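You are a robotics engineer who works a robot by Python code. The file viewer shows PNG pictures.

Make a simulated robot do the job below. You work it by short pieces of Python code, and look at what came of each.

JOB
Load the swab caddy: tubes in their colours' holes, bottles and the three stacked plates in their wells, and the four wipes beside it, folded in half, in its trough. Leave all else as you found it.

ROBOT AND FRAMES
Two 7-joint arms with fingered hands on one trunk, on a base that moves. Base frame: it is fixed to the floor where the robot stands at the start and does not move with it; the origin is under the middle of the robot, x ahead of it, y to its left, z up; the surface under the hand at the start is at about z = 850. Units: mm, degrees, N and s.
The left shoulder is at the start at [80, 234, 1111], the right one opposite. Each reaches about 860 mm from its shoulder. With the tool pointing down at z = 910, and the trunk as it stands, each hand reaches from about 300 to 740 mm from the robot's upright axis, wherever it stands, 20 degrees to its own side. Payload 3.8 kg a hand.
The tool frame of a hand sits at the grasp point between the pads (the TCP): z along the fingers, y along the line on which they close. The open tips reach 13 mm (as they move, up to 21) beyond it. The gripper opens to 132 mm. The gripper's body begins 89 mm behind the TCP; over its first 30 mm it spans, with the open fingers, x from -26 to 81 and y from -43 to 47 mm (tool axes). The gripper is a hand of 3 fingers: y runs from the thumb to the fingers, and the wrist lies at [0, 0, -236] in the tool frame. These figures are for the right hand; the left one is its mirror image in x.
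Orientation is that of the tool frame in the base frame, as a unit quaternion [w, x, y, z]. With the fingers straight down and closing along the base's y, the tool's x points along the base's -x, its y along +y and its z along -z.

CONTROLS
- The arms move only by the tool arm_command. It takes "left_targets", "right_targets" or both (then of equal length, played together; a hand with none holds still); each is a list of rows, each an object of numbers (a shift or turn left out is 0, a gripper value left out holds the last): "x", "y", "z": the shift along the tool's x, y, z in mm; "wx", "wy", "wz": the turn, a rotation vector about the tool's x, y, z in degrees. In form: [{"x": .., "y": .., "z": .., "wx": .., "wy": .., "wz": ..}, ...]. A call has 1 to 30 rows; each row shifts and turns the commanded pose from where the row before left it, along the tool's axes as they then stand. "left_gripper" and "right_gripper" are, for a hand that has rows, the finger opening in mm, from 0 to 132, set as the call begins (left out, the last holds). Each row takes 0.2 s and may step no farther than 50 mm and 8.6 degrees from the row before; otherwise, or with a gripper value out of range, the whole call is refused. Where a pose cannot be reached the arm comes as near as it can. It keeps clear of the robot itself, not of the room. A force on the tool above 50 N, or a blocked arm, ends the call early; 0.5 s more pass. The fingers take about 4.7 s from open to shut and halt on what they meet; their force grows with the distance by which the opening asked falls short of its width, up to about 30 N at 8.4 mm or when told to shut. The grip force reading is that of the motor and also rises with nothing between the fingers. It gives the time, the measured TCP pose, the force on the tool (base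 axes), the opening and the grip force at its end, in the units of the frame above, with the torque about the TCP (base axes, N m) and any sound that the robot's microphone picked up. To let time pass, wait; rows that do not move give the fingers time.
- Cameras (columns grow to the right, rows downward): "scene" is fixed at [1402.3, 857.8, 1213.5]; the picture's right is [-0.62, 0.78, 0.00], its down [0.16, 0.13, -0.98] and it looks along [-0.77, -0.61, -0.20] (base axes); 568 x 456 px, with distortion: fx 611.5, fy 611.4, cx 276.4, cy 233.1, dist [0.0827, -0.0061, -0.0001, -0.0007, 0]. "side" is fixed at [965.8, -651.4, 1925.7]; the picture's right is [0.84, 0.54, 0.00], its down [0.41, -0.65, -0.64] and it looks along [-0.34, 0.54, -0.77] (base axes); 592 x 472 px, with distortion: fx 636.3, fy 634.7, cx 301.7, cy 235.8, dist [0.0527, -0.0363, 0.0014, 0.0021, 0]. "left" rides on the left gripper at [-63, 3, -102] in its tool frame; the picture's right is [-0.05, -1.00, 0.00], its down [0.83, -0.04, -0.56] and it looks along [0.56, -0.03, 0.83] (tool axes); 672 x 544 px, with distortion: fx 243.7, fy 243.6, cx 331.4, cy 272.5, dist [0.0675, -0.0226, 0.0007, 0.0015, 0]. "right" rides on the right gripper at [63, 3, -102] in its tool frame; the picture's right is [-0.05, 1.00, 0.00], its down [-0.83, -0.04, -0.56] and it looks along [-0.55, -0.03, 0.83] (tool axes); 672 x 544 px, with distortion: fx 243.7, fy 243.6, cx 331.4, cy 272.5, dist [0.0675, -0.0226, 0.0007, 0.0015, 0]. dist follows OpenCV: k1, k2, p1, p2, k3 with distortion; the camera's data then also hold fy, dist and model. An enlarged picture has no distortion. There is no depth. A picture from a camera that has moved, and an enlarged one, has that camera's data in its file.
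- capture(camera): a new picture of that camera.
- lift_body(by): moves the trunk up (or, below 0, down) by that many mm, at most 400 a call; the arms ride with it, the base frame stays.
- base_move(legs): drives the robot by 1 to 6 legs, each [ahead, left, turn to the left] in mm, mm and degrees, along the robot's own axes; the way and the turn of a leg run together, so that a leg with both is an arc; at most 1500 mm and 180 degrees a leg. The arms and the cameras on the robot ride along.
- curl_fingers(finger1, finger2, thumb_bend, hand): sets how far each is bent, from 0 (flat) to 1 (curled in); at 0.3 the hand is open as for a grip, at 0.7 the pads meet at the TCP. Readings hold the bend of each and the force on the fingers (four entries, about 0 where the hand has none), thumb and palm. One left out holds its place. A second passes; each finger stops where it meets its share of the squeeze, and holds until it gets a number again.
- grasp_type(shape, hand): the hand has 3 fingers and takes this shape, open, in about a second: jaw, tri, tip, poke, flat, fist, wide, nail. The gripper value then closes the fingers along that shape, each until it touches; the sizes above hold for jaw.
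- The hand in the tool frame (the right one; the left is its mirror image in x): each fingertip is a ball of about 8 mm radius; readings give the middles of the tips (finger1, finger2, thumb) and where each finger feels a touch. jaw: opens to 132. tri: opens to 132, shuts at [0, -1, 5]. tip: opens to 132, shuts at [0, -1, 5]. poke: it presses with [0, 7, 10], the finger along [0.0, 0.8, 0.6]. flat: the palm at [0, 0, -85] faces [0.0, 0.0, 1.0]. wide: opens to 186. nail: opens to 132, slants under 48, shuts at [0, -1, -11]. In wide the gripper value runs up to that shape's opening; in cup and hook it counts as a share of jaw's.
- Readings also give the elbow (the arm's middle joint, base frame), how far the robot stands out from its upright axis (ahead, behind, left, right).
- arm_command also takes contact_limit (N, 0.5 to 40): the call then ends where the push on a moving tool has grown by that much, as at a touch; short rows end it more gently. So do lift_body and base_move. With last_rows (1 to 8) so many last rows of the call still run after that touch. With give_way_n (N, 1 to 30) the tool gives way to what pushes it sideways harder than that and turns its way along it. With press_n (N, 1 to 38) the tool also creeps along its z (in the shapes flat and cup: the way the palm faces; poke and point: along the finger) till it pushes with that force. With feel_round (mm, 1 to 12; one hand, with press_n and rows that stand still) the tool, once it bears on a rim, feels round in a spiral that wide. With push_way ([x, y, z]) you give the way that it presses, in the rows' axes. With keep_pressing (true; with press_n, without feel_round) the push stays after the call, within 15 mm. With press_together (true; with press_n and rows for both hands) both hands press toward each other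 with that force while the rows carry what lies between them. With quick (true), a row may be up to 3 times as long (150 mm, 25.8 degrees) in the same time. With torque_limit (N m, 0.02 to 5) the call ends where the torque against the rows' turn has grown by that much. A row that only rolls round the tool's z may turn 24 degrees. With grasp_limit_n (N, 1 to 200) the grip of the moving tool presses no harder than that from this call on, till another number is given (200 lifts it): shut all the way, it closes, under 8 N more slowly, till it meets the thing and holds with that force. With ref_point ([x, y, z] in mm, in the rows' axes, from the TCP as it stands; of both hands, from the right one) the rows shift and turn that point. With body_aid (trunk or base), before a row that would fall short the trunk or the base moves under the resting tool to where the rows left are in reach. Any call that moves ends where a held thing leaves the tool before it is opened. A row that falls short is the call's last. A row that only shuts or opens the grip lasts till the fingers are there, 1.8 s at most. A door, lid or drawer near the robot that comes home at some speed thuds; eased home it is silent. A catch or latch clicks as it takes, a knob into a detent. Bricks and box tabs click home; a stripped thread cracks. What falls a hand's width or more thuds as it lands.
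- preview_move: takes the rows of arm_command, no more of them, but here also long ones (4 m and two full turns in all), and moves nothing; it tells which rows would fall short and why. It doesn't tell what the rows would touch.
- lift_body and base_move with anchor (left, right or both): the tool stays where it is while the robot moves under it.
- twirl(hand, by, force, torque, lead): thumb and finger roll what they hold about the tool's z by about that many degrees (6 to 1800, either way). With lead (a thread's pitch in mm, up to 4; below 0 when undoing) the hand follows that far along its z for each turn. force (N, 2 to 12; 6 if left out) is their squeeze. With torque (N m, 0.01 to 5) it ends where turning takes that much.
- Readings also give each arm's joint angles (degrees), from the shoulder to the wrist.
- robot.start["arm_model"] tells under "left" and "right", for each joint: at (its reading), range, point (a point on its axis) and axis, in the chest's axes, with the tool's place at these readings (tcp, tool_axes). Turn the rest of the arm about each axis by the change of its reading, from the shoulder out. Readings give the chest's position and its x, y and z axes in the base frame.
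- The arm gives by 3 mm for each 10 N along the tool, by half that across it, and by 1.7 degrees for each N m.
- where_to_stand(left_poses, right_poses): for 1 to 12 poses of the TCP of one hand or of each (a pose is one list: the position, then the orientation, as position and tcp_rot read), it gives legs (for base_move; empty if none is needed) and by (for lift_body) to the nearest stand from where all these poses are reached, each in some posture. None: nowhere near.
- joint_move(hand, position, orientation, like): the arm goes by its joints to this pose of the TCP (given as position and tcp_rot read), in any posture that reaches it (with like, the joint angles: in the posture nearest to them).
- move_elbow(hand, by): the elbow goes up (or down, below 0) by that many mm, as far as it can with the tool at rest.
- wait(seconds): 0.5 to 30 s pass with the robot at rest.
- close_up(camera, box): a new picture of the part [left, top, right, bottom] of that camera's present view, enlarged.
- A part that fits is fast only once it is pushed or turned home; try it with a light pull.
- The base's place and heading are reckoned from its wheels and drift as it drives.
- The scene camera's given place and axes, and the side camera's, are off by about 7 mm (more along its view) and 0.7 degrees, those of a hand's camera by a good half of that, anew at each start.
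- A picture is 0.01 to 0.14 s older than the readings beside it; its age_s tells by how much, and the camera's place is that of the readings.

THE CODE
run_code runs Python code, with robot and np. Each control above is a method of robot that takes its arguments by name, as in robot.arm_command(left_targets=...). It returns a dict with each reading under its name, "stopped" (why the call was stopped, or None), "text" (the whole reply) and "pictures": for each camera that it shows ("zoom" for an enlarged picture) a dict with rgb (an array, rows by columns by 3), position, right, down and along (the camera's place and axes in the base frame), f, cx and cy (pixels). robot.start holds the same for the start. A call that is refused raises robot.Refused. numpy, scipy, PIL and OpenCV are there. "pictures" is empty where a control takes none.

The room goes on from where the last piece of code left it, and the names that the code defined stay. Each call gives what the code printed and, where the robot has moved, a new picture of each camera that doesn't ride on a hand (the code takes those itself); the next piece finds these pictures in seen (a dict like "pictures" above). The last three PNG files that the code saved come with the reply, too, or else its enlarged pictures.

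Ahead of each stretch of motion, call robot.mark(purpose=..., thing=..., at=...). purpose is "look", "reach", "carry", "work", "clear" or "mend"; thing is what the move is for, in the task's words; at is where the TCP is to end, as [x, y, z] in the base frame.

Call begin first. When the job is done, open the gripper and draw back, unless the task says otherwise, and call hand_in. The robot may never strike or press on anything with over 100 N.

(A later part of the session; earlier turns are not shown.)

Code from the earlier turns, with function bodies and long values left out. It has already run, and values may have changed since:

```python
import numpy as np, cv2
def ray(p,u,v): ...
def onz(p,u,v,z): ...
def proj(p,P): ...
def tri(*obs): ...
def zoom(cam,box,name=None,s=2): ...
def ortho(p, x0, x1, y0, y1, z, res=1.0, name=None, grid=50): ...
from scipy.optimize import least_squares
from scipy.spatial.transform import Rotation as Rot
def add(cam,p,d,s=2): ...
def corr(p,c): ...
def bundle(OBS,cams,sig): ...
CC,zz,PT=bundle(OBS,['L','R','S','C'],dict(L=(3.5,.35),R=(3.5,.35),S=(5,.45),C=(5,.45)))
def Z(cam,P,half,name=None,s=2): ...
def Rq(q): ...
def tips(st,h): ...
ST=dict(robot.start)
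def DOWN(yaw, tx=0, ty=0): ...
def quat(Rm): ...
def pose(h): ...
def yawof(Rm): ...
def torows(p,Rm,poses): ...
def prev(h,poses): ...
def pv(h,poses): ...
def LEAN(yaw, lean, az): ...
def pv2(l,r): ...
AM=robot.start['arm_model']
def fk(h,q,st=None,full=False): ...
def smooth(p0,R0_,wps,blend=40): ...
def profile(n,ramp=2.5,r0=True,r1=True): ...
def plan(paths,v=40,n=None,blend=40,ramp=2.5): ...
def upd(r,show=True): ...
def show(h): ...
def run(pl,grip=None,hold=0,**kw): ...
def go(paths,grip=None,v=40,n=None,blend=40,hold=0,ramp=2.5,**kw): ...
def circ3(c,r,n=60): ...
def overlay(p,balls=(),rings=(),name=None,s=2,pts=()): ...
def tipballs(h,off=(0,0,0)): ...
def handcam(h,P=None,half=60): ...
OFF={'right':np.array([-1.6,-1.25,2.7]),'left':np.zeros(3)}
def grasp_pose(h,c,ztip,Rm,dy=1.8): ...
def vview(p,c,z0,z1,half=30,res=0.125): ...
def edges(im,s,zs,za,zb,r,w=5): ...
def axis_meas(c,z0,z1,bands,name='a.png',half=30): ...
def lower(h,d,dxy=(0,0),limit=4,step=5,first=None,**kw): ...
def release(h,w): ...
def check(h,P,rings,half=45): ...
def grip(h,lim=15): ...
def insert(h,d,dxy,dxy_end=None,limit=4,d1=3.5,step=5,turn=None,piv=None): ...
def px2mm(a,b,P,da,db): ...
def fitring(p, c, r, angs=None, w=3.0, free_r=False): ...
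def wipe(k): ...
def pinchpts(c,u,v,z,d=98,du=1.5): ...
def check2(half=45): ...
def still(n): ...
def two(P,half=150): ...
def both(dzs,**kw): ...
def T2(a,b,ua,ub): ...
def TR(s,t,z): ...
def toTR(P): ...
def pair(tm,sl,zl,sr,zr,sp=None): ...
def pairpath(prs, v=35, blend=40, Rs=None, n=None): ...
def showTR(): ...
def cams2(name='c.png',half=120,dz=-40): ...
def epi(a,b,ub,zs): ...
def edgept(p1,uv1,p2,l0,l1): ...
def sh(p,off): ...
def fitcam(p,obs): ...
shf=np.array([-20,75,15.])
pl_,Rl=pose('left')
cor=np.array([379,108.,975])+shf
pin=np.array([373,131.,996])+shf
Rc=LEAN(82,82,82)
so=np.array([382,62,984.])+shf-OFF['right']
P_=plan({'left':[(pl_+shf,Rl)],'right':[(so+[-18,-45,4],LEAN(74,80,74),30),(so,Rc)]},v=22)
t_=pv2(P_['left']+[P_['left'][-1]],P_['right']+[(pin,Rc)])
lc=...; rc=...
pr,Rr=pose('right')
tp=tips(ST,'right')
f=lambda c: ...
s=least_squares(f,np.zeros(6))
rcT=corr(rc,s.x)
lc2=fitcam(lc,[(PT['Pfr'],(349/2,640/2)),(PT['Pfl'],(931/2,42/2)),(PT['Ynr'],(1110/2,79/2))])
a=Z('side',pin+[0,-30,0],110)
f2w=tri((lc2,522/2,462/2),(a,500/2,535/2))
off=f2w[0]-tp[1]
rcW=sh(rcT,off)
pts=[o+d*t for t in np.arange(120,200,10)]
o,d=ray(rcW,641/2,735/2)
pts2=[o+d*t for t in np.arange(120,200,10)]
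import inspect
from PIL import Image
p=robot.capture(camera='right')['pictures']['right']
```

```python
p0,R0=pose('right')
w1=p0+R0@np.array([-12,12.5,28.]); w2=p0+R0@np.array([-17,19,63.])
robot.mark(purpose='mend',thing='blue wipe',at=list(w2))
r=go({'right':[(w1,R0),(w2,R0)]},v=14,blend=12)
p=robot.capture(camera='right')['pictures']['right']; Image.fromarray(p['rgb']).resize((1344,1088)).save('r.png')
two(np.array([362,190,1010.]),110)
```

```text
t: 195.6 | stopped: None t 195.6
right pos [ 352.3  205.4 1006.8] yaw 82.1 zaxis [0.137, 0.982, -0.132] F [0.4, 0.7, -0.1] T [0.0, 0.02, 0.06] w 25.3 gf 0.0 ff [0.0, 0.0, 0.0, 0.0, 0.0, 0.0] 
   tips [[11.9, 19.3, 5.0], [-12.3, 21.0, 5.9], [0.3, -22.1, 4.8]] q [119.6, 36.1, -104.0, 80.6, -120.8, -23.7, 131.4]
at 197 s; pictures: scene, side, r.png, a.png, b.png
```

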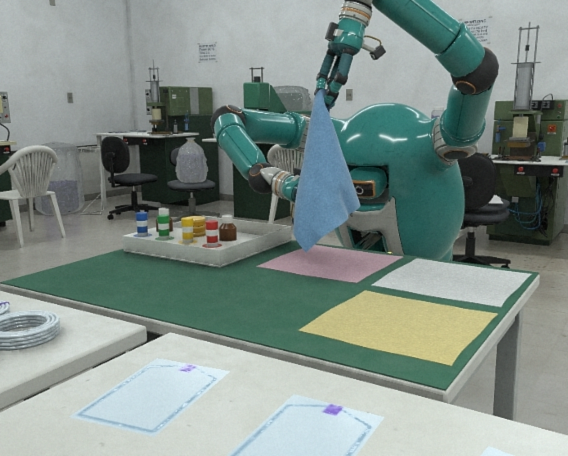

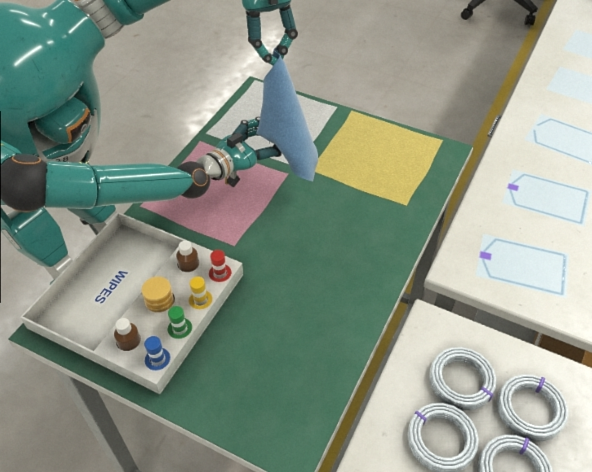

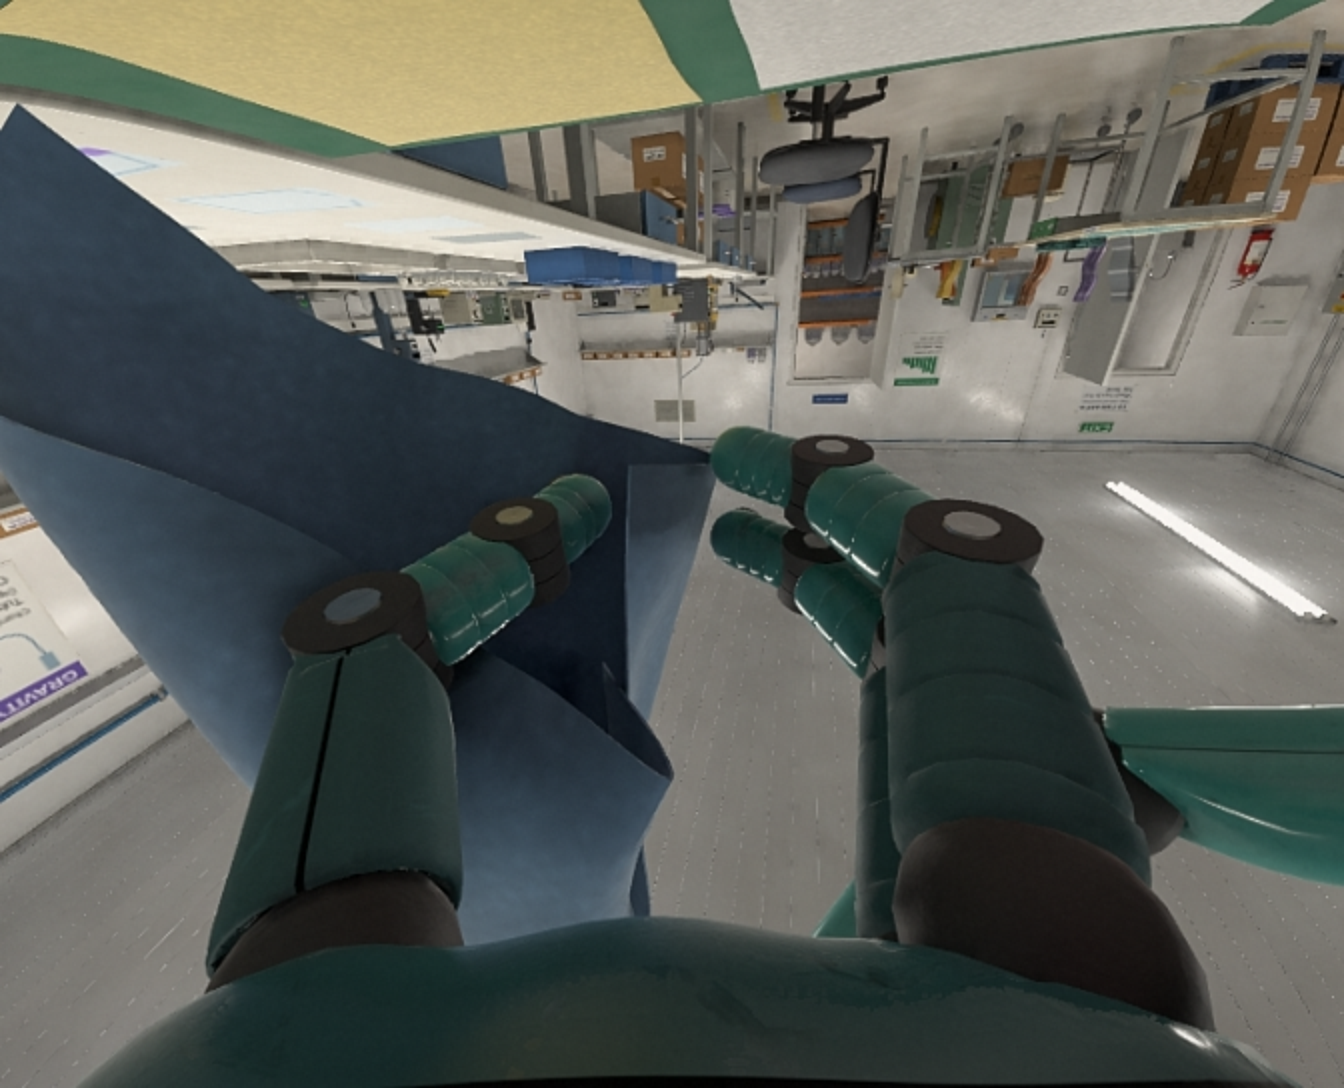

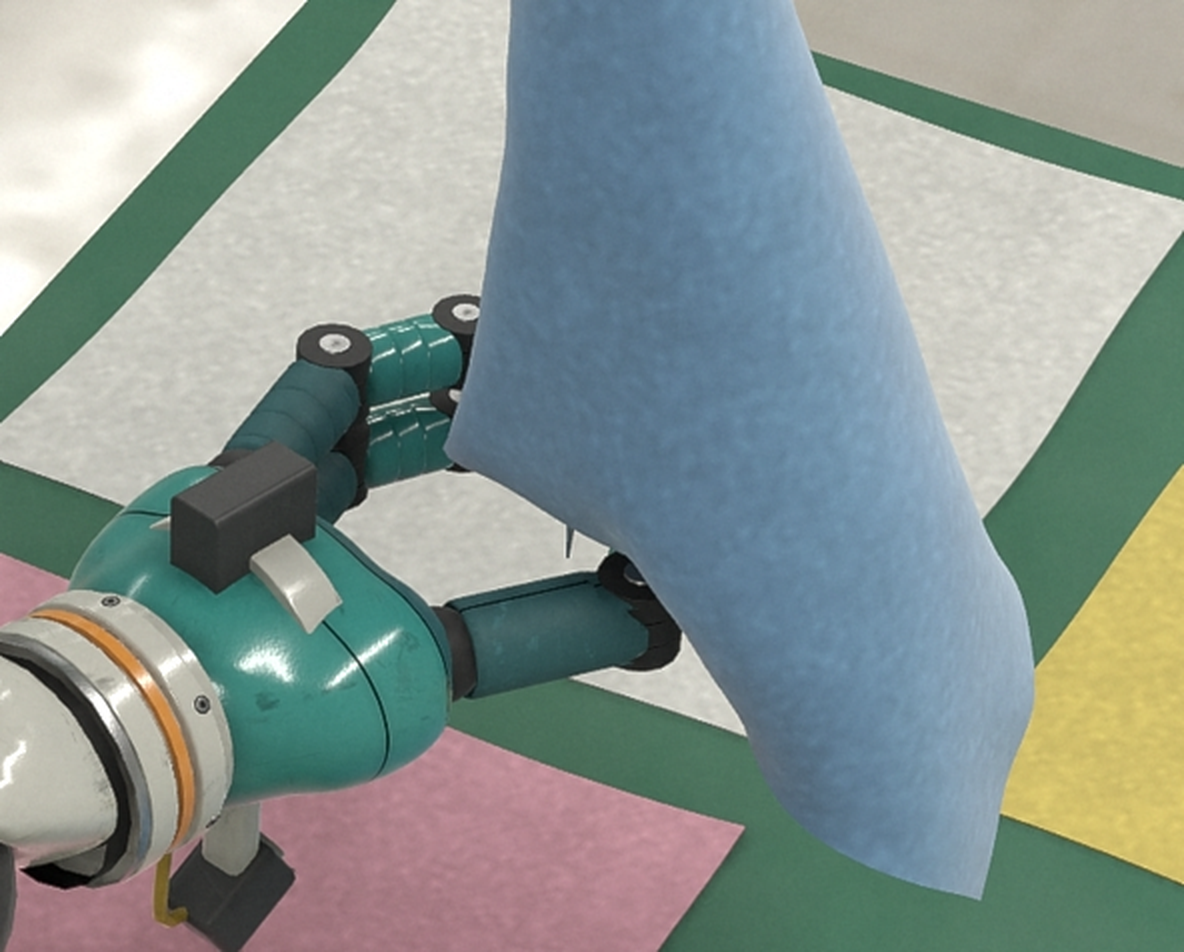

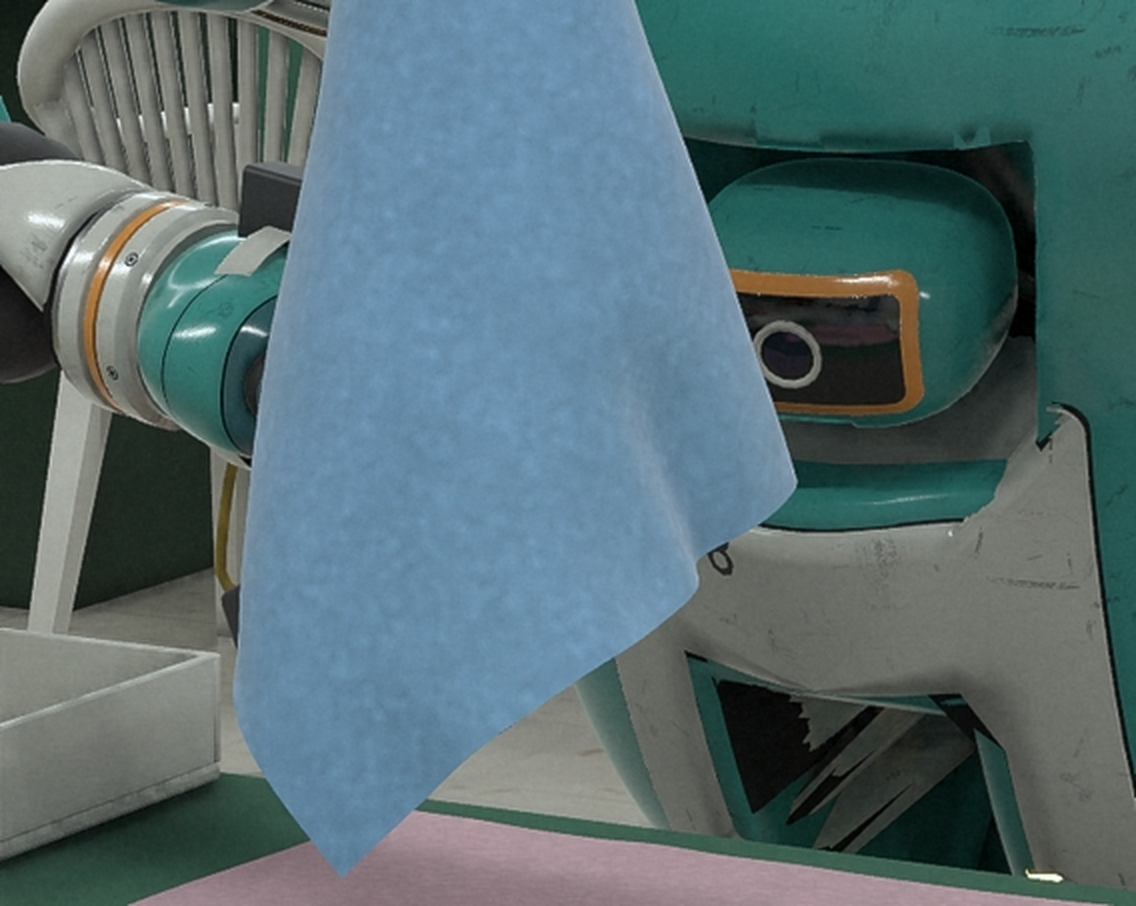

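```python
a,b=two(np.array([362,190,1010.]),110)
pr=robot.capture(camera='right')['pictures']['right']
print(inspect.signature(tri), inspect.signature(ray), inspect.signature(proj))
p0,R0=pose('right')
pr2=dict(pr); off=np.array([5,-2,3.]); pr2['position']=np.array(pr['position'])+off
X,res=tri((a,(569+.5)/2-.5,(558+.5)/2-.5),(pr2,(627+.5)/2-.5,(465+.5)/2-.5)); print(X,res, R0.T@(X-p0-off))
X2,res=tri((a,(450+.5)/2-.5,(457+.5)/2-.5),(pr2,(672+.5)/2-.5,(775+.5)/2-.5)); print(X2,res, R0.T@(X2-p0-off))
print(proj(pr,p0+R0@np.array([0,0,5.]))*2)
z=robot.close_up(camera='right',box=[260,190,400,400]) 
```

```text
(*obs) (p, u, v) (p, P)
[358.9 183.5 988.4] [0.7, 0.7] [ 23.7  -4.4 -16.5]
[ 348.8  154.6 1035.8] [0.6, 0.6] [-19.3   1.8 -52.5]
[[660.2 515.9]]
at 197 s; pictures: a.png, b.png
```

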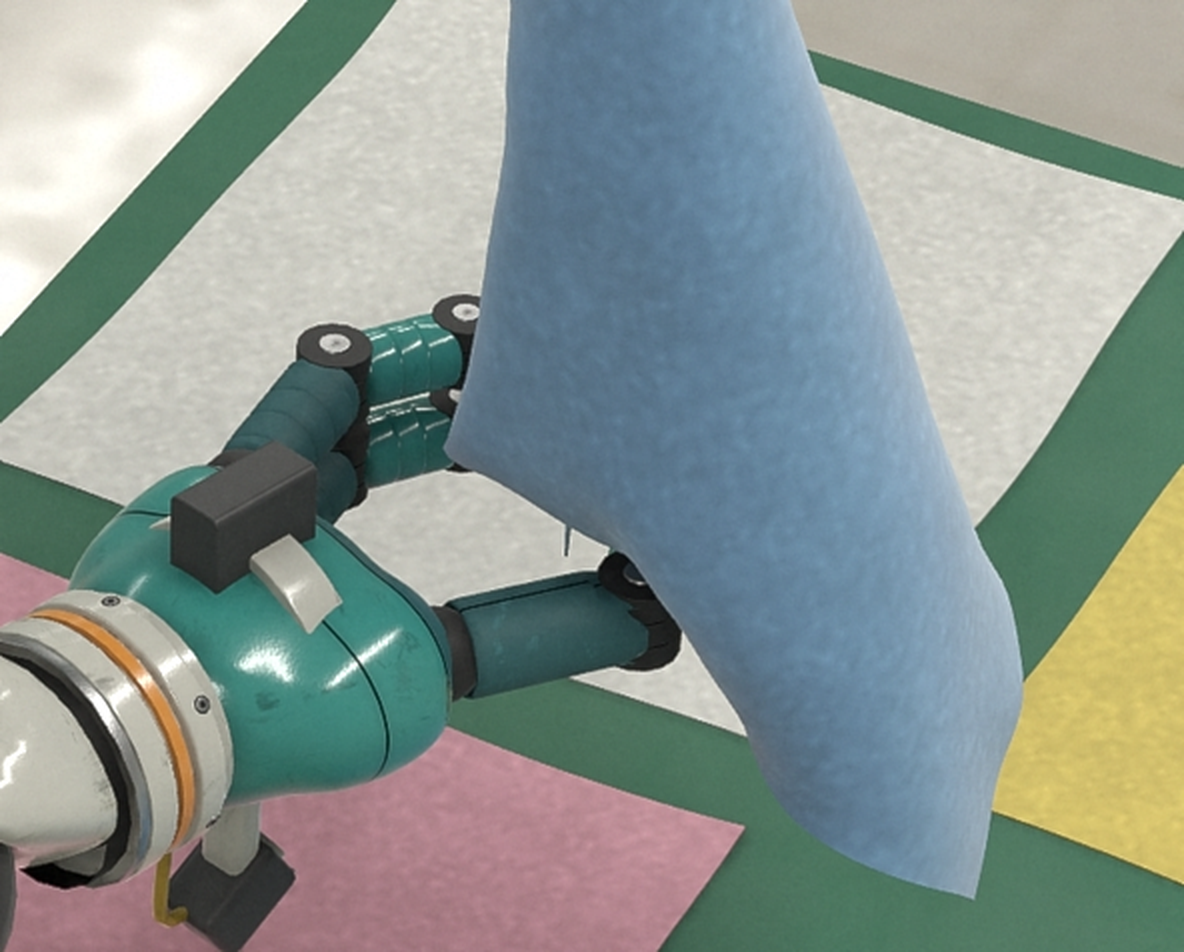

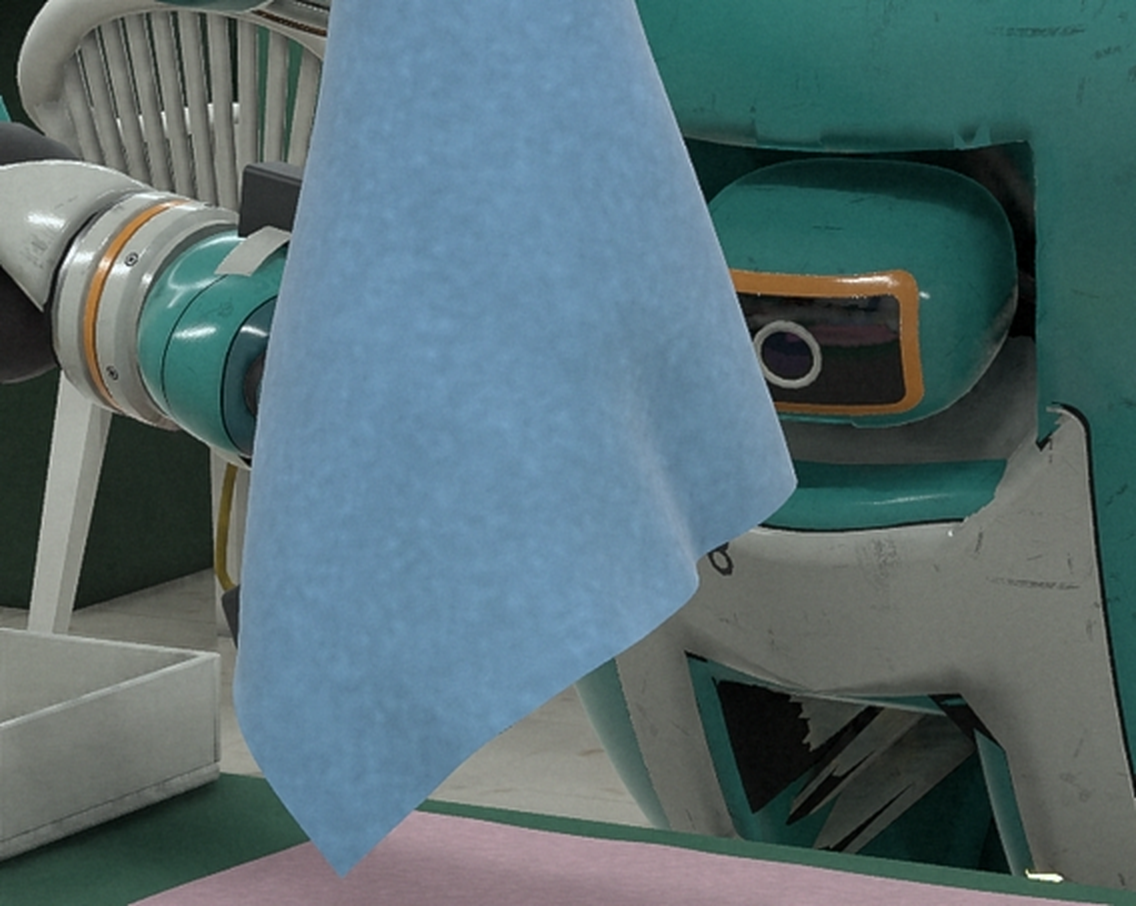

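```python
r=upd(robot.arm_command(right_targets=still(5),right_gripper=0,grasp_limit_n=20)); show('right')
p=robot.capture(camera='right')['pictures']['right']; Image.fromarray(p['rgb']).resize((1344,1088)).save('r.png')
p=robot.capture(camera='left')['pictures']['left']; Image.fromarray(p['rgb']).resize((1344,1088)).save('l.png')
a=Z('side',np.array([362,190,1100.]),180,'a.png')
```

```text
t: 199.7 | stopped: None t 199.7
right pos [ 352.4  204.9 1007.1] yaw 82.0 zaxis [0.138, 0.982, -0.131] F [0.8, 0.4, 0.9] T [0.02, 0.0, 0.08] w 0.0 gf 20.2 ff [0.0, 0.0, 0.0, 0.1, 0.0, 0.0] 
   tips [[11.7, 1.8, 6.1], [-11.8, 4.0, 5.5], [-0.2, -5.4, 5.4]] q [119.5, 36.2, -103.9, 80.7, -120.7, -23.6, 131.3]
at 200 s; pictures: scene, side, r.png, l.png, a.png
```

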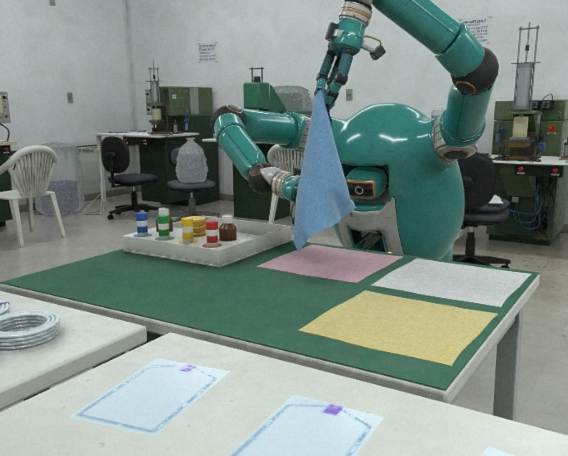

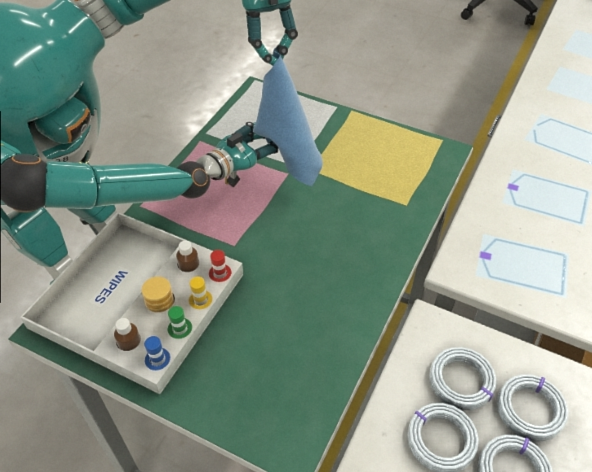

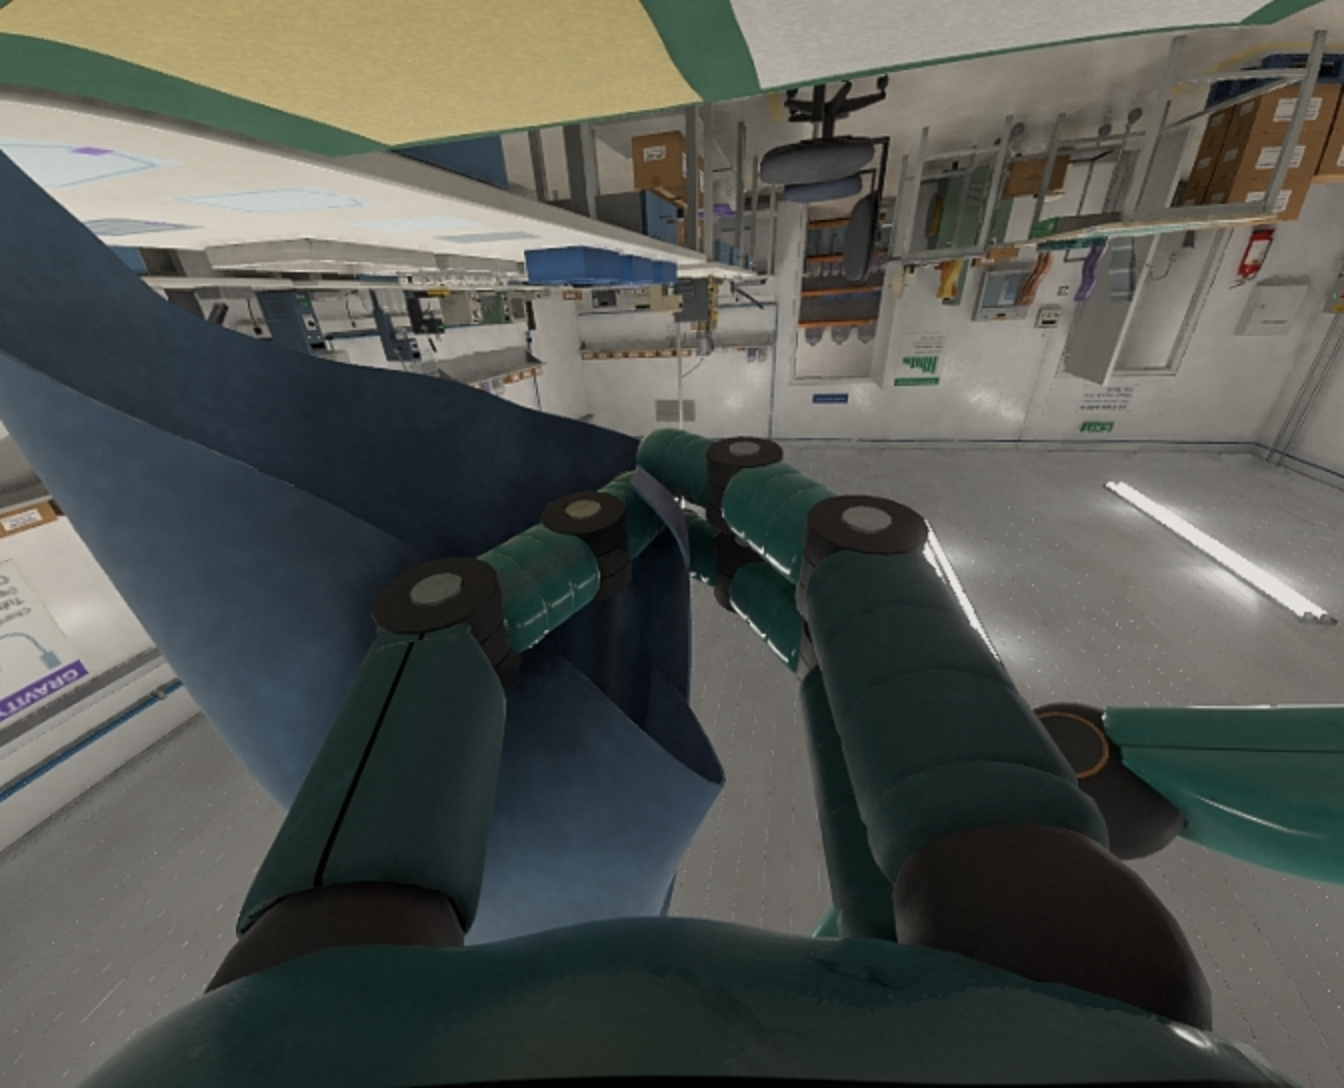

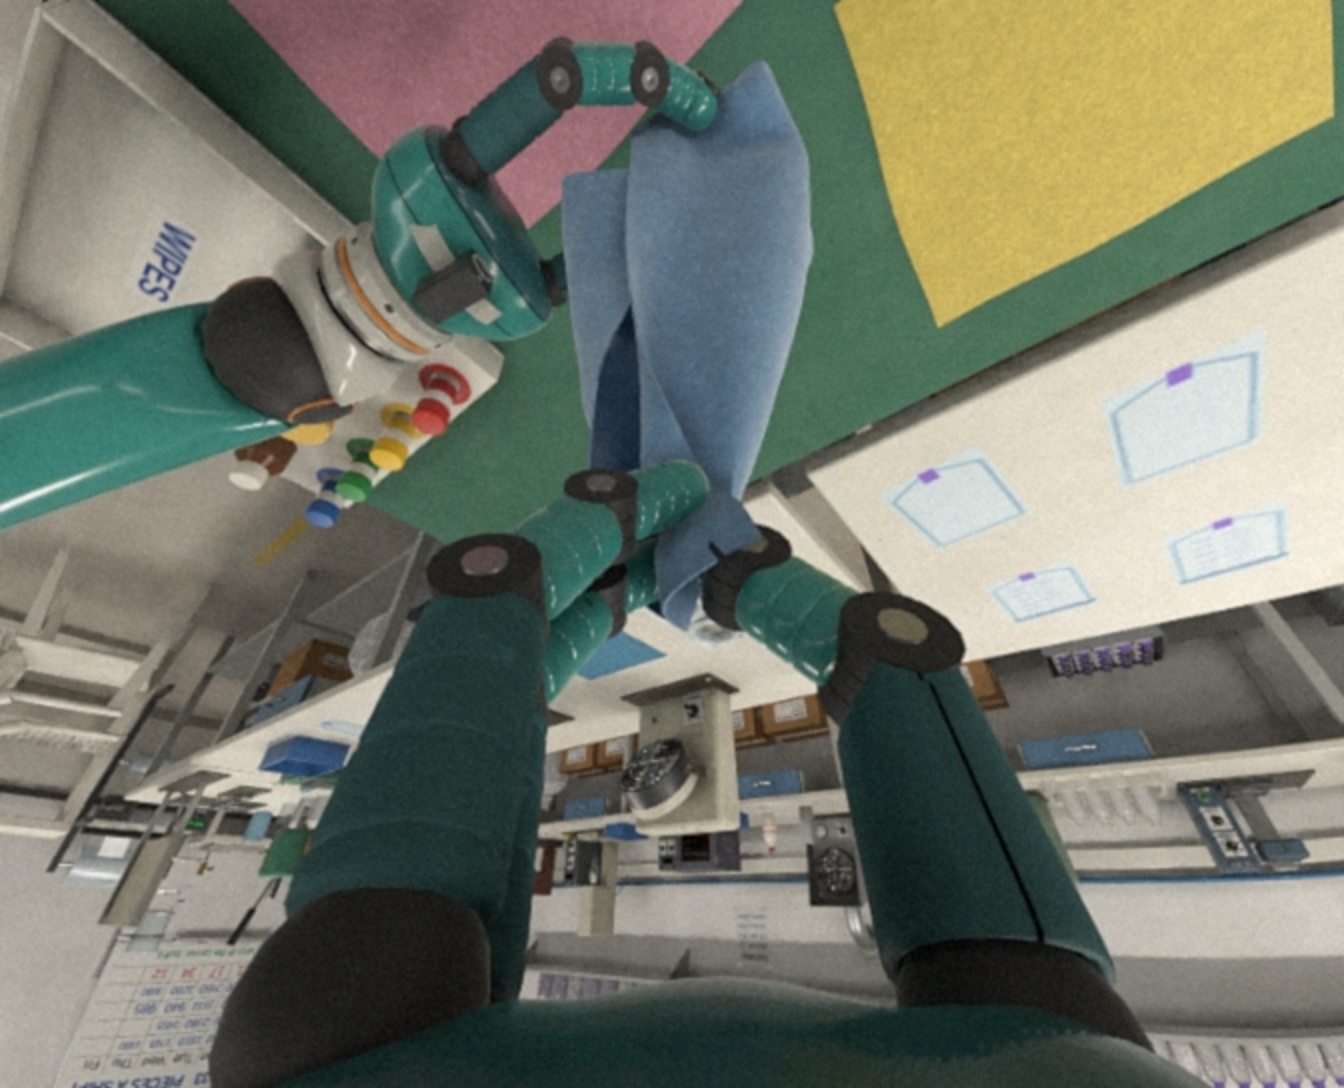

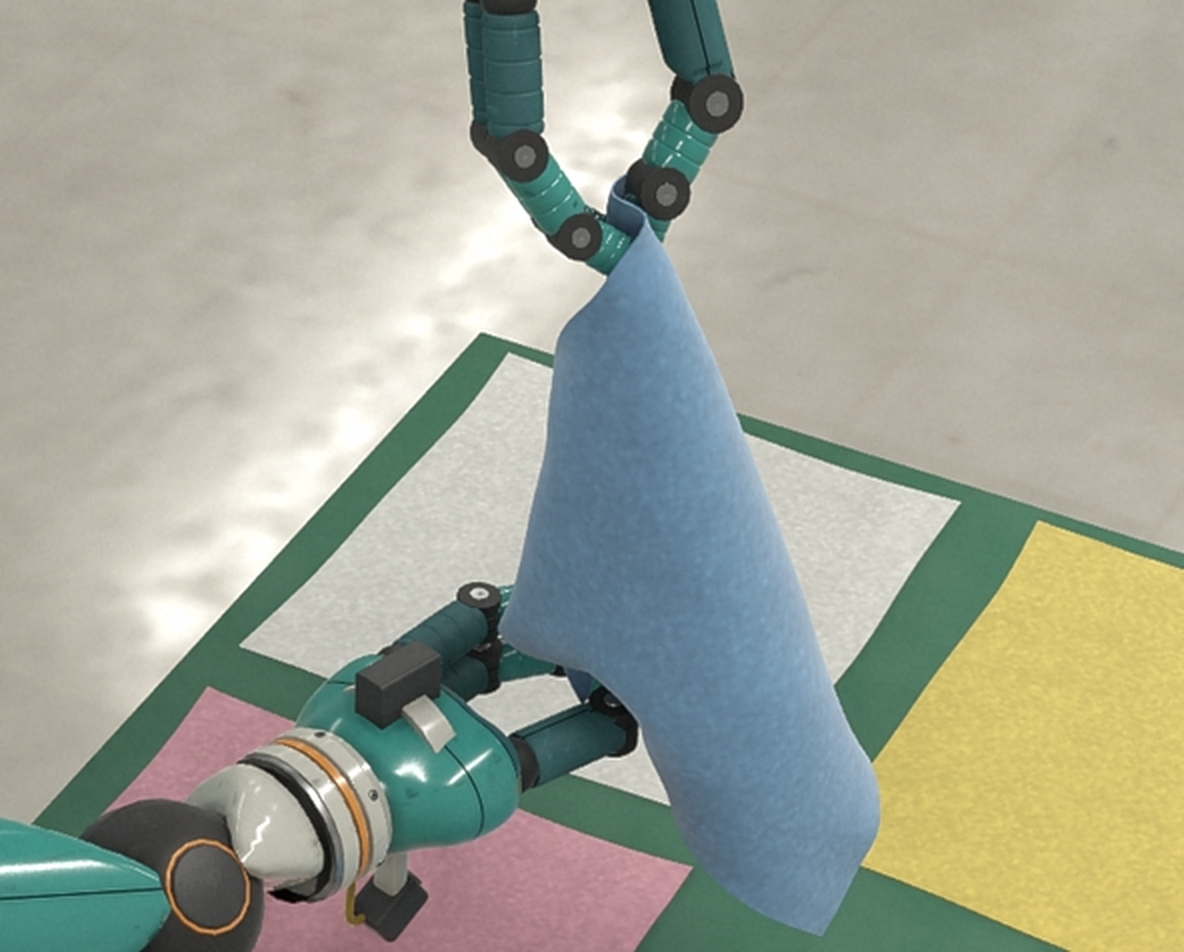

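```python
OFF['right']=np.array([-3,-0.5,2.5])
def pvfull(h,poses):
    r=robot.preview_move(**{h+'_targets':torows(*pose(h),poses)}); return r['text']
pL,RL=pose('left')
for by in (-150,-300,-420):
  for psi in (215,235,255,276):
    sh_=np.array([0,-by,0.])
    path=[((pL+TR(30,103,1135)+sh_)/2,DOWN((145+psi)/2)),(TR(20,103,1135)+sh_,DOWN(psi)),(TR(150,103,975)+sh_,DOWN(psi)),(TR(40,103,892)+sh_,DOWN(psi))]
    print(by,psi,pvfull('left',path)[:330].replace('\n',' / '))
```

```text
-150 215 left hand would fall short: row 2, 3, 4 (row 2: joint 1, 7 at its end (1 is at the shoulder); short by 43.0 mm and 10.0 degrees; another posture of the arm reaches the last pose; with body_aid the robot looks for a place from which the rows are in reach) / left fingertips at the last pose, as now bent (base frame): [[182.0, 15.0, 
-150 235 left hand would fall short: row 2, 3, 4 (row 2: joint 1, 7 at its end (1 is at the shoulder); short by 78.0 mm and 24.0 degrees; another posture of the arm reaches the last pose; with body_aid the robot looks for a place from which the rows are in reach) / left fingertips at the last pose, as now bent (base frame): [[185.0, 13.0, 
-150 255 left hand would fall short: row 2, 3, 4 (row 2: joint 1, 7 at its end (1 is at the shoulder); short by 104.0 mm and 39.0 degrees; another posture of the arm reaches the last pose; with body_aid the robot looks for a place from which the rows are in reach) / left fingertips at the last pose, as now bent (base frame): [[189.0, 12.0,
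-150 276 left hand would fall short: row 2, 3, 4 (row 2: joint 1, 7 at its end (1 is at the shoulder); short by 124.0 mm and 56.0 degrees; another posture of the arm reaches the last pose; with body_aid the robot looks for a place from which the rows are in reach) / left fingertips at the last pose, as now bent (base frame): [[194.0, 12.0,
-300 215 left hand would fall short: row 2, 3, 4 (row 2: joint 1, 7 at its end (1 is at the shoulder); short by 23.0 mm and 7.0 degrees; another posture of the arm reaches the last pose; with body_aid the robot looks for a place from which the rows are in reach) / left fingertips at the last pose, as now bent (base frame): [[182.0, 165.0, 
-300 235 left hand would fall short: row 2, 3, 4 (row 2: joint 1, 7 at its end (1 is at the shoulder); short by 55.0 mm and 21.0 degrees; another posture of the arm reaches the last pose; with body_aid the robot looks for a place from which the rows are in reach) / left fingertips at the last pose, as now bent (base frame): [[185.0, 163.0,
-300 255 left hand would fall short: row 2, 3, 4 (row 2: joint 1, 7 at its end (1 is at the shoulder); short by 78.0 mm and 36.0 degrees; another posture of the arm reaches the last pose; with body_aid the robot looks for a place from which the rows are in reach) / left fingertips at the last pose, as now bent (base frame): [[189.0, 162.0,
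-300 276 left hand would fall short: row 2, 3, 4 (row 2: joint 1, 7 at its end (1 is at the shoulder); short by 96.0 mm and 53.0 degrees; another posture of the arm reaches the last pose; with body_aid the robot looks for a place from which the rows are in reach) / left fingertips at the last pose, as now bent (base frame): [[194.0, 162.0,
-420 215 every row is in reach / left fingertips at the last pose, as now bent (base frame): [[182.0, 285.0, 887.0], [203.0, 297.0, 887.0], [189.0, 296.0, 888.0]]
-420 235 left hand would fall short: row 2, 3, 4 (row 2: joint 1, 7 at its end (1 is at the shoulder); short by 43.0 mm and 16.0 degrees; another posture of the arm reaches the last pose; with body_aid the robot looks for a place from which the rows are in reach) / left fingertips at the last pose, as now bent (base frame): [[185.0, 283.0,
-420 255 left hand would fall short: row 2, 3, 4 (row 2: joint 1, 7 at its end (1 is at the shoulder); short by 73.0 mm and 32.0 degrees; another posture of the arm reaches the last pose; with body_aid the robot looks for a place from which the rows are in reach) / left fingertips at the last pose, as now bent (base frame): [[189.0, 282.0,
-420 276 left hand would fall short: row 2, 3, 4 (row 2: joint 1, 7 at its end (1 is at the shoulder); short by 96.0 mm and 49.0 degrees; another posture of the arm reaches the last pose; with body_aid the robot looks for a place from which the rows are in reach) / left fingertips at the last pose, as now bent (base frame): [[194.0, 282.0,
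at 200 s; pictures: scene, side
```

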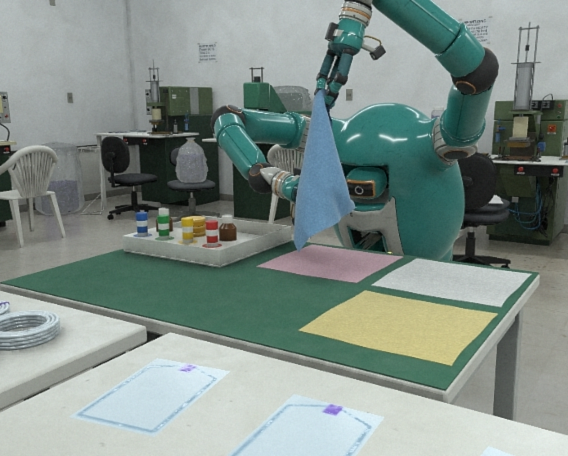

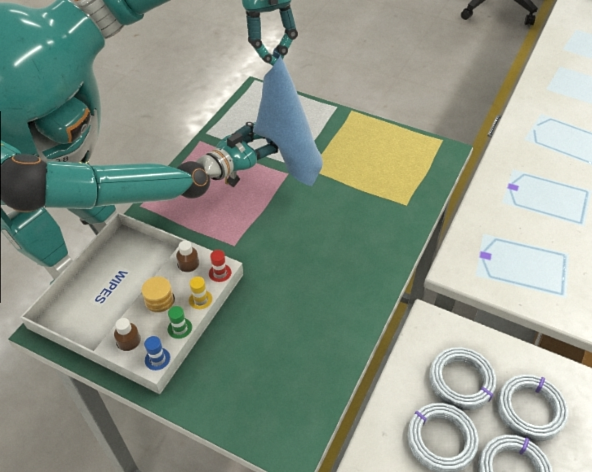

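```python
RNG=np.array(AM['left']['range'])
def ikstep(h,q,P,Q,st=None,it=8):
    q=np.array(q,float)
    for _ in range(it):
        p,R=fk(h,q,st); e=np.concatenate([P-p,300*Rot.from_matrix(Q@R.T).as_rotvec()])
        if np.linalg.norm(e)<0.05: break
        J=np.zeros((6,7))
        for i in range(7):
            d=q.copy(); d[i]+=0.1; p2,R2=fk(h,d,st); J[:,i]=np.concatenate([p2-p,300*Rot.from_matrix(R2@R.T).as_rotvec()])/0.1
        q+=J.T@np.linalg.solve(J@J.T+0.05*np.eye(6),e)
    return q
def ikpath(h,poses,st=None,q=None):
    q=np.array(ST[h+'_joint angles'],float) if q is None else q; out=[]
    for P,Q in poses: q=ikstep(h,q,P,Q,st); out.append(q)
    return np.array(out)
np.set_printoptions(precision=1,suppress=True,linewidth=150)
print(fk('left',ST['left_joint angles'])[0],pose('left')[0])
pL,RL=pose('left'); pR,RR=pose('right')
for az,lean in ((-50,80),(-55,90),(-60,85),(-60,95)):
    L1=np.array([310,165,1180.]); RL1=LEAN(135,lean,az)
    pl=plan({'left':[(L1,RL1)]},n=16); qs=ikpath('left',pl['left']); P,Q,pts=fk('left',qs[-1],full=True); f=pts[5]-pts[3]; f/=np.linalg.norm(f)
    print(az,lean,qs[-1],'forearm az',np.degrees(np.arctan2(f[1],f[0])).round(),'el',np.degrees(np.arcsin(f[2])).round(),pts[3],pv('left',[(L1,RL1)]))
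for R1p,Rr in (((320,10,1140.),LEAN(96,20,60)),((320,10,1140.),LEAN(96,35,75)),((320,10,1140.),DOWN(96))):
    pl=plan({'right':[(np.array(R1p),Rr)]},n=16); qs=ikpath('right',pl['right']); print(qs[-1],pv('right',[(np.array(R1p),Rr)]))
```

```text
[ 380.5  190.2 1215.6] [ 380.4  189.8 1215.2]
-50 80 [ 87.1 103.9 -47.  124.  -55.2  14.4  80.1] forearm az -41.0 el 6.0 [ -64.3  538.3 1190.6] every row is in reach
-55 90 [ 56.2  96.4 -18.7 121.  -21.3  12.2  43.7] forearm az -39.0 el 8.0 [ -55.2  545.9 1139.1] every row is in reach
-60 85 [ 66.2  97.  -26.8 115.9 -22.2  22.8  51. ] forearm az -36.0 el 10.0 [ -46.6  541.7 1150.2] every row is in reach
-60 95 [ 51.2  88.1 -12.7 117.1 -16.5  18.6  38.8] forearm az -37.0 el 13.0 [ -41.3  544.  1094.3] every row is in reach
[ 179.7   22.1 -164.6   77.9 -160.1  -61.6  186.6] right hand would fall short: row 1 (row 1: joint 3, 7 at its end (1 is at the shoulder); short by 108.0 mm and 31.0 degrees; another posture of the arm reaches the last pose; with body_aid the robot looks for a place from which the rows are in reach)
[ 177.3   35.2 -158.6   85.9 -155.2  -52.8  178.7] right hand would fall short: row 1 (row 1: joint 3, 7 at its end (1 is at the shoulder); short by 68.0 mm and 14.0 degrees; another posture of the arm reaches the last pose; with body_aid the robot looks for a place from which the rows are in reach)
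[ 169.1   12.1 -166.    52.1 -168.8  -88.5  195.6] right hand would fall short: row 1 (row 1: joint 3, 7 at its end (1 is at the shoulder); short by 143.0 mm and 51.0 degrees; another posture of the arm reaches the last pose; with body_aid the robot looks for a place from which the rows are in reach)
at 200 s; pictures: scene, side
```

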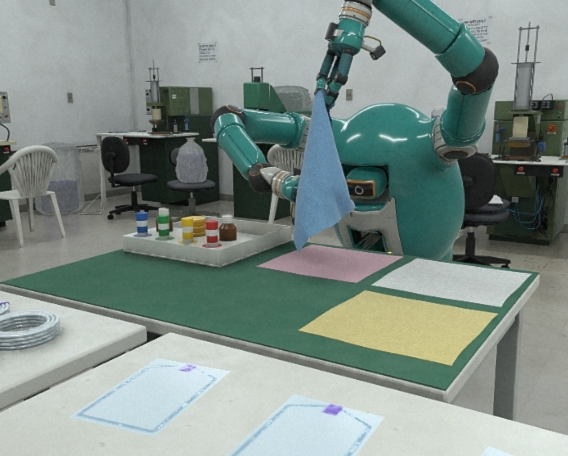

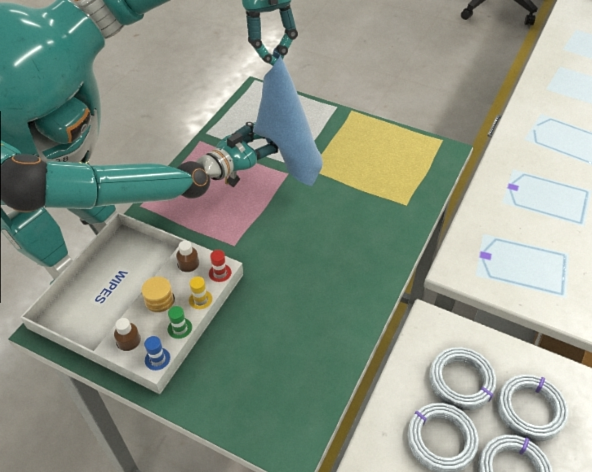

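```python
def sstep(u,a=0,b=1):
    x=np.clip((u-a)/(b-a),0,1); return x*x*(3-2*x)
def fixpos(h,q,P):
    q=np.array(q,float)
    for _ in range(10):
        p,_R=fk(h,q); e=P-p
        if np.linalg.norm(e)<0.05: break
        J=np.zeros((3,4))
        for i in range(4):
            d=q.copy(); d[i]+=0.1; J[:,i]=(fk(h,d)[0]-p)/0.1
        q[:4]+=J.T@np.linalg.solve(J@J.T+0.01*np.eye(3),e)
    return q
qL0=np.array(ST['left_joint angles']); qR0=np.array(ST['right_joint angles'])
LE=np.array([290,120,1160.]); RE=np.array([305,-70,1160.])
RLE=LEAN(266,25,-45); RRE=LEAN(96,20,30)
qLn=ikpath('left',plan({'left':[(LE,LEAN(145,25,-45))]},n=10)['left'])[-1]; qLn[4]+=180; qLn[5]*=-1; qLn[6]+=121-180
qLE=ikstep('left',qLn,LE,RLE,it=20); print(qLE)
qRE=ikstep('right',np.array([qLE[0],qLE[1],qLE[2],qLE[3],-75,95,70.]),RE,RRE,it=30); print(qRE)
def design(N=60,w=(0.3,0.7)):
    out={'left':[],'right':[]}; Q={'left':[],'right':[]}
    for u in np.arange(1,N+1)/N:
        # right: first 50 %
        ur=sstep(u,0,0.55); ul=sstep(u,0,1)*0.5+u*0.5
        PL=pL+(LE-pL)*sstep(u,0,1)
        d0=pR-pL; d1=RE-LE; k=sstep(u,0,0.5); dirv=d0/np.linalg.norm(d0)*(1-k)+d1/np.linalg.norm(d1)*k; dirv/=np.linalg.norm(dirv)
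        dist=np.interp(u,[0,0.12,0.4,0.8,1],[np.linalg.norm(d0),195,178,178,np.linalg.norm(d1)])
        PR=PL+dirv*dist
        q=qR0+(qRE-qR0)*ur; q=fixpos('right',q,PR); Q['right'].append(q); out['right'].append(fk('right',q))
        q=qL0+(qLE-qL0)*ul; s=sstep(u,*w); q[4]=qL0[4]+(qLE[4]-qL0[4])*s; q[6]=qL0[6]+(qLE[6]-qL0[6])*s
        q=fixpos('left',q,PL); Q['left'].append(q); out['left'].append(fk('left',q))
    return out,Q
out,Q=design(30)
for i in range(0,30,2): print(i,Q['left'][i],out['left'][i][0],(out['left'][i][1][:,2]*10),'|',Q['right'][i],out['right'][i][0],out['right'][i][1][:,2]*10)
print(pv('left',out['left'])); print(pv('right',out['right']))
```

```text
[127.1  70.2 -60.5  99.4 108.2 -90.3  60.1]
[131.   57.4 -62.5  91.4 -77.9  97.5  62.1]
0 [134.   62.9 -65.8  68.7 -77.9 100.   93.9] [ 380.1  189.6 1215. ] [ 3.3 -2.  -9.2] | [ 119.8   37.2 -103.4   81.9 -120.2  -22.3  130.6] [ 352.8  201.7 1011. ] [ 1.5  9.8 -1.4]
2 [133.   69.1 -66.6  79.5 -77.9  91.1  93.9] [ 377.9  187.8 1213.7] [ 4.4 -2.4 -8.7] | [ 120.5   42.5 -100.7   89.3 -117.   -13.   125.3] [ 353.3  179.1 1017.8] [ 2.2  9.5 -2. ]
4 [131.3  75.9 -67.3  90.  -77.9  80.2  93.9] [ 373.7  184.6 1211.1] [ 5.3 -3.1 -7.9] | [ 121.7   51.   -96.1   99.4 -111.3    3.   116.1] [ 354.1  133.  1027. ] [ 3.3  8.8 -3.4]
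6 [128.6  82.8 -67.9  99.3 -77.9  67.5  93.9] [ 367.9  180.2 1207.6] [ 6.1 -4.1 -6.8] | [ 124.4   60.5  -89.4  107.6 -104.1   23.3  104.5] [ 357.5   67.2 1057.5] [ 4.5  7.5 -4.9]
8 [124.7  89.3 -68.3 107.4 -77.9  53.5  93.9] [ 360.9  174.7 1203.3] [ 6.6 -5.1 -5.5] | [128.5  64.7 -80.6 107.9 -96.4  45.2  92. ] [ 362.    14.2 1113.3] [ 5.5  5.8 -6. ]
10 [118.7  94.4 -69.1 109.6 -64.1  38.4  91.4] [ 352.8  168.5 1198.4] [ 6.1 -6.7 -4.2] | [131.4  60.7 -71.8  99.1 -89.   66.1  80. ] [ 361.8   -7.3 1160.7] [ 5.5  4.3 -7.2]
12 [109.7  98.  -70.2 111.8 -29.7  22.7  85.1] [ 344.2  161.8 1193.1] [ 5.5 -8.1 -1.9] | [132.4  53.7 -65.   85.4 -82.9  83.5  70.1] [ 357.   -15.5 1184.1] [ 4.3  3.3 -8.4]
14 [102.9 100.4 -69.6 120.8  15.1   6.6  77. ] [ 335.2  154.9 1187.6] [ 6.2 -7.8 -0.2] | [132.3  48.6 -61.2  74.5 -78.9  94.7  63.7] [ 349.2  -22.5 1187.6] [ 2.9  2.9 -9.1]
16 [106.3 101.2 -68.6 127.6  59.9  -9.5  68.9] [ 326.2  148.  1182.1] [ 7.1 -7.  -1.1] | [131.9  48.6 -60.7  74.7 -77.9  97.5  62.1] [ 340.2  -29.5 1182.1] [ 2.5  2.6 -9.3]
18 [113.4  99.  -67.8 125.   94.4 -25.2  62.6] [ 317.5  141.2 1176.8] [ 6.7 -6.8 -3.1] | [131.7  50.3 -61.1  78.6 -77.9  97.5  62.1] [ 331.5  -36.2 1176.8] [ 2.6  2.4 -9.4]
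20 [118.   94.7 -66.8 119.2 108.2 -40.3  60.1] [ 309.5  135.1 1171.9] [ 5.7 -6.6 -4.8] | [131.5  51.9 -61.5  82.2 -77.9  97.5  62.1] [ 323.5  -42.4 1171.9] [ 2.7  2.2 -9.4]
22 [121.8  89.4 -65.3 115.6 108.2 -54.3  60.1] [ 302.5  129.6 1167.6] [ 5.2 -5.9 -6.2] | [131.4  53.2 -61.7  85.2 -77.9  97.5  62.1] [ 316.5  -47.8 1167.6] [ 2.7  2.1 -9.4]
24 [124.4  83.4 -63.7 111.2 108.2 -67.   60.1] [ 296.7  125.2 1164.1] [ 4.6 -5.  -7.4] | [131.2  54.6 -62.   87.8 -77.9  97.5  62.1] [ 310.9  -54.4 1164.1] [ 2.8  1.9 -9.4]
26 [126.   77.5 -62.3 106.5 108.2 -77.9  60.1] [ 292.5  122.  1161.5] [ 3.9 -4.1 -8.2] | [131.1  56.  -62.3  89.8 -77.9  97.5  62.1] [ 307.   -61.8 1161.5] [ 2.9  1.8 -9.4]
28 [126.8  72.3 -61.  101.6 108.2 -86.8  60.1] [ 290.3  120.2 1160.2] [ 3.3 -3.3 -8.9] | [131.1  57.  -62.5  91.1 -77.9  97.5  62.1] [ 305.1  -67.7 1160.2] [ 2.9  1.7 -9.4]
every row is in reach
every row is in reach
at 200 s; pictures: scene, side
```

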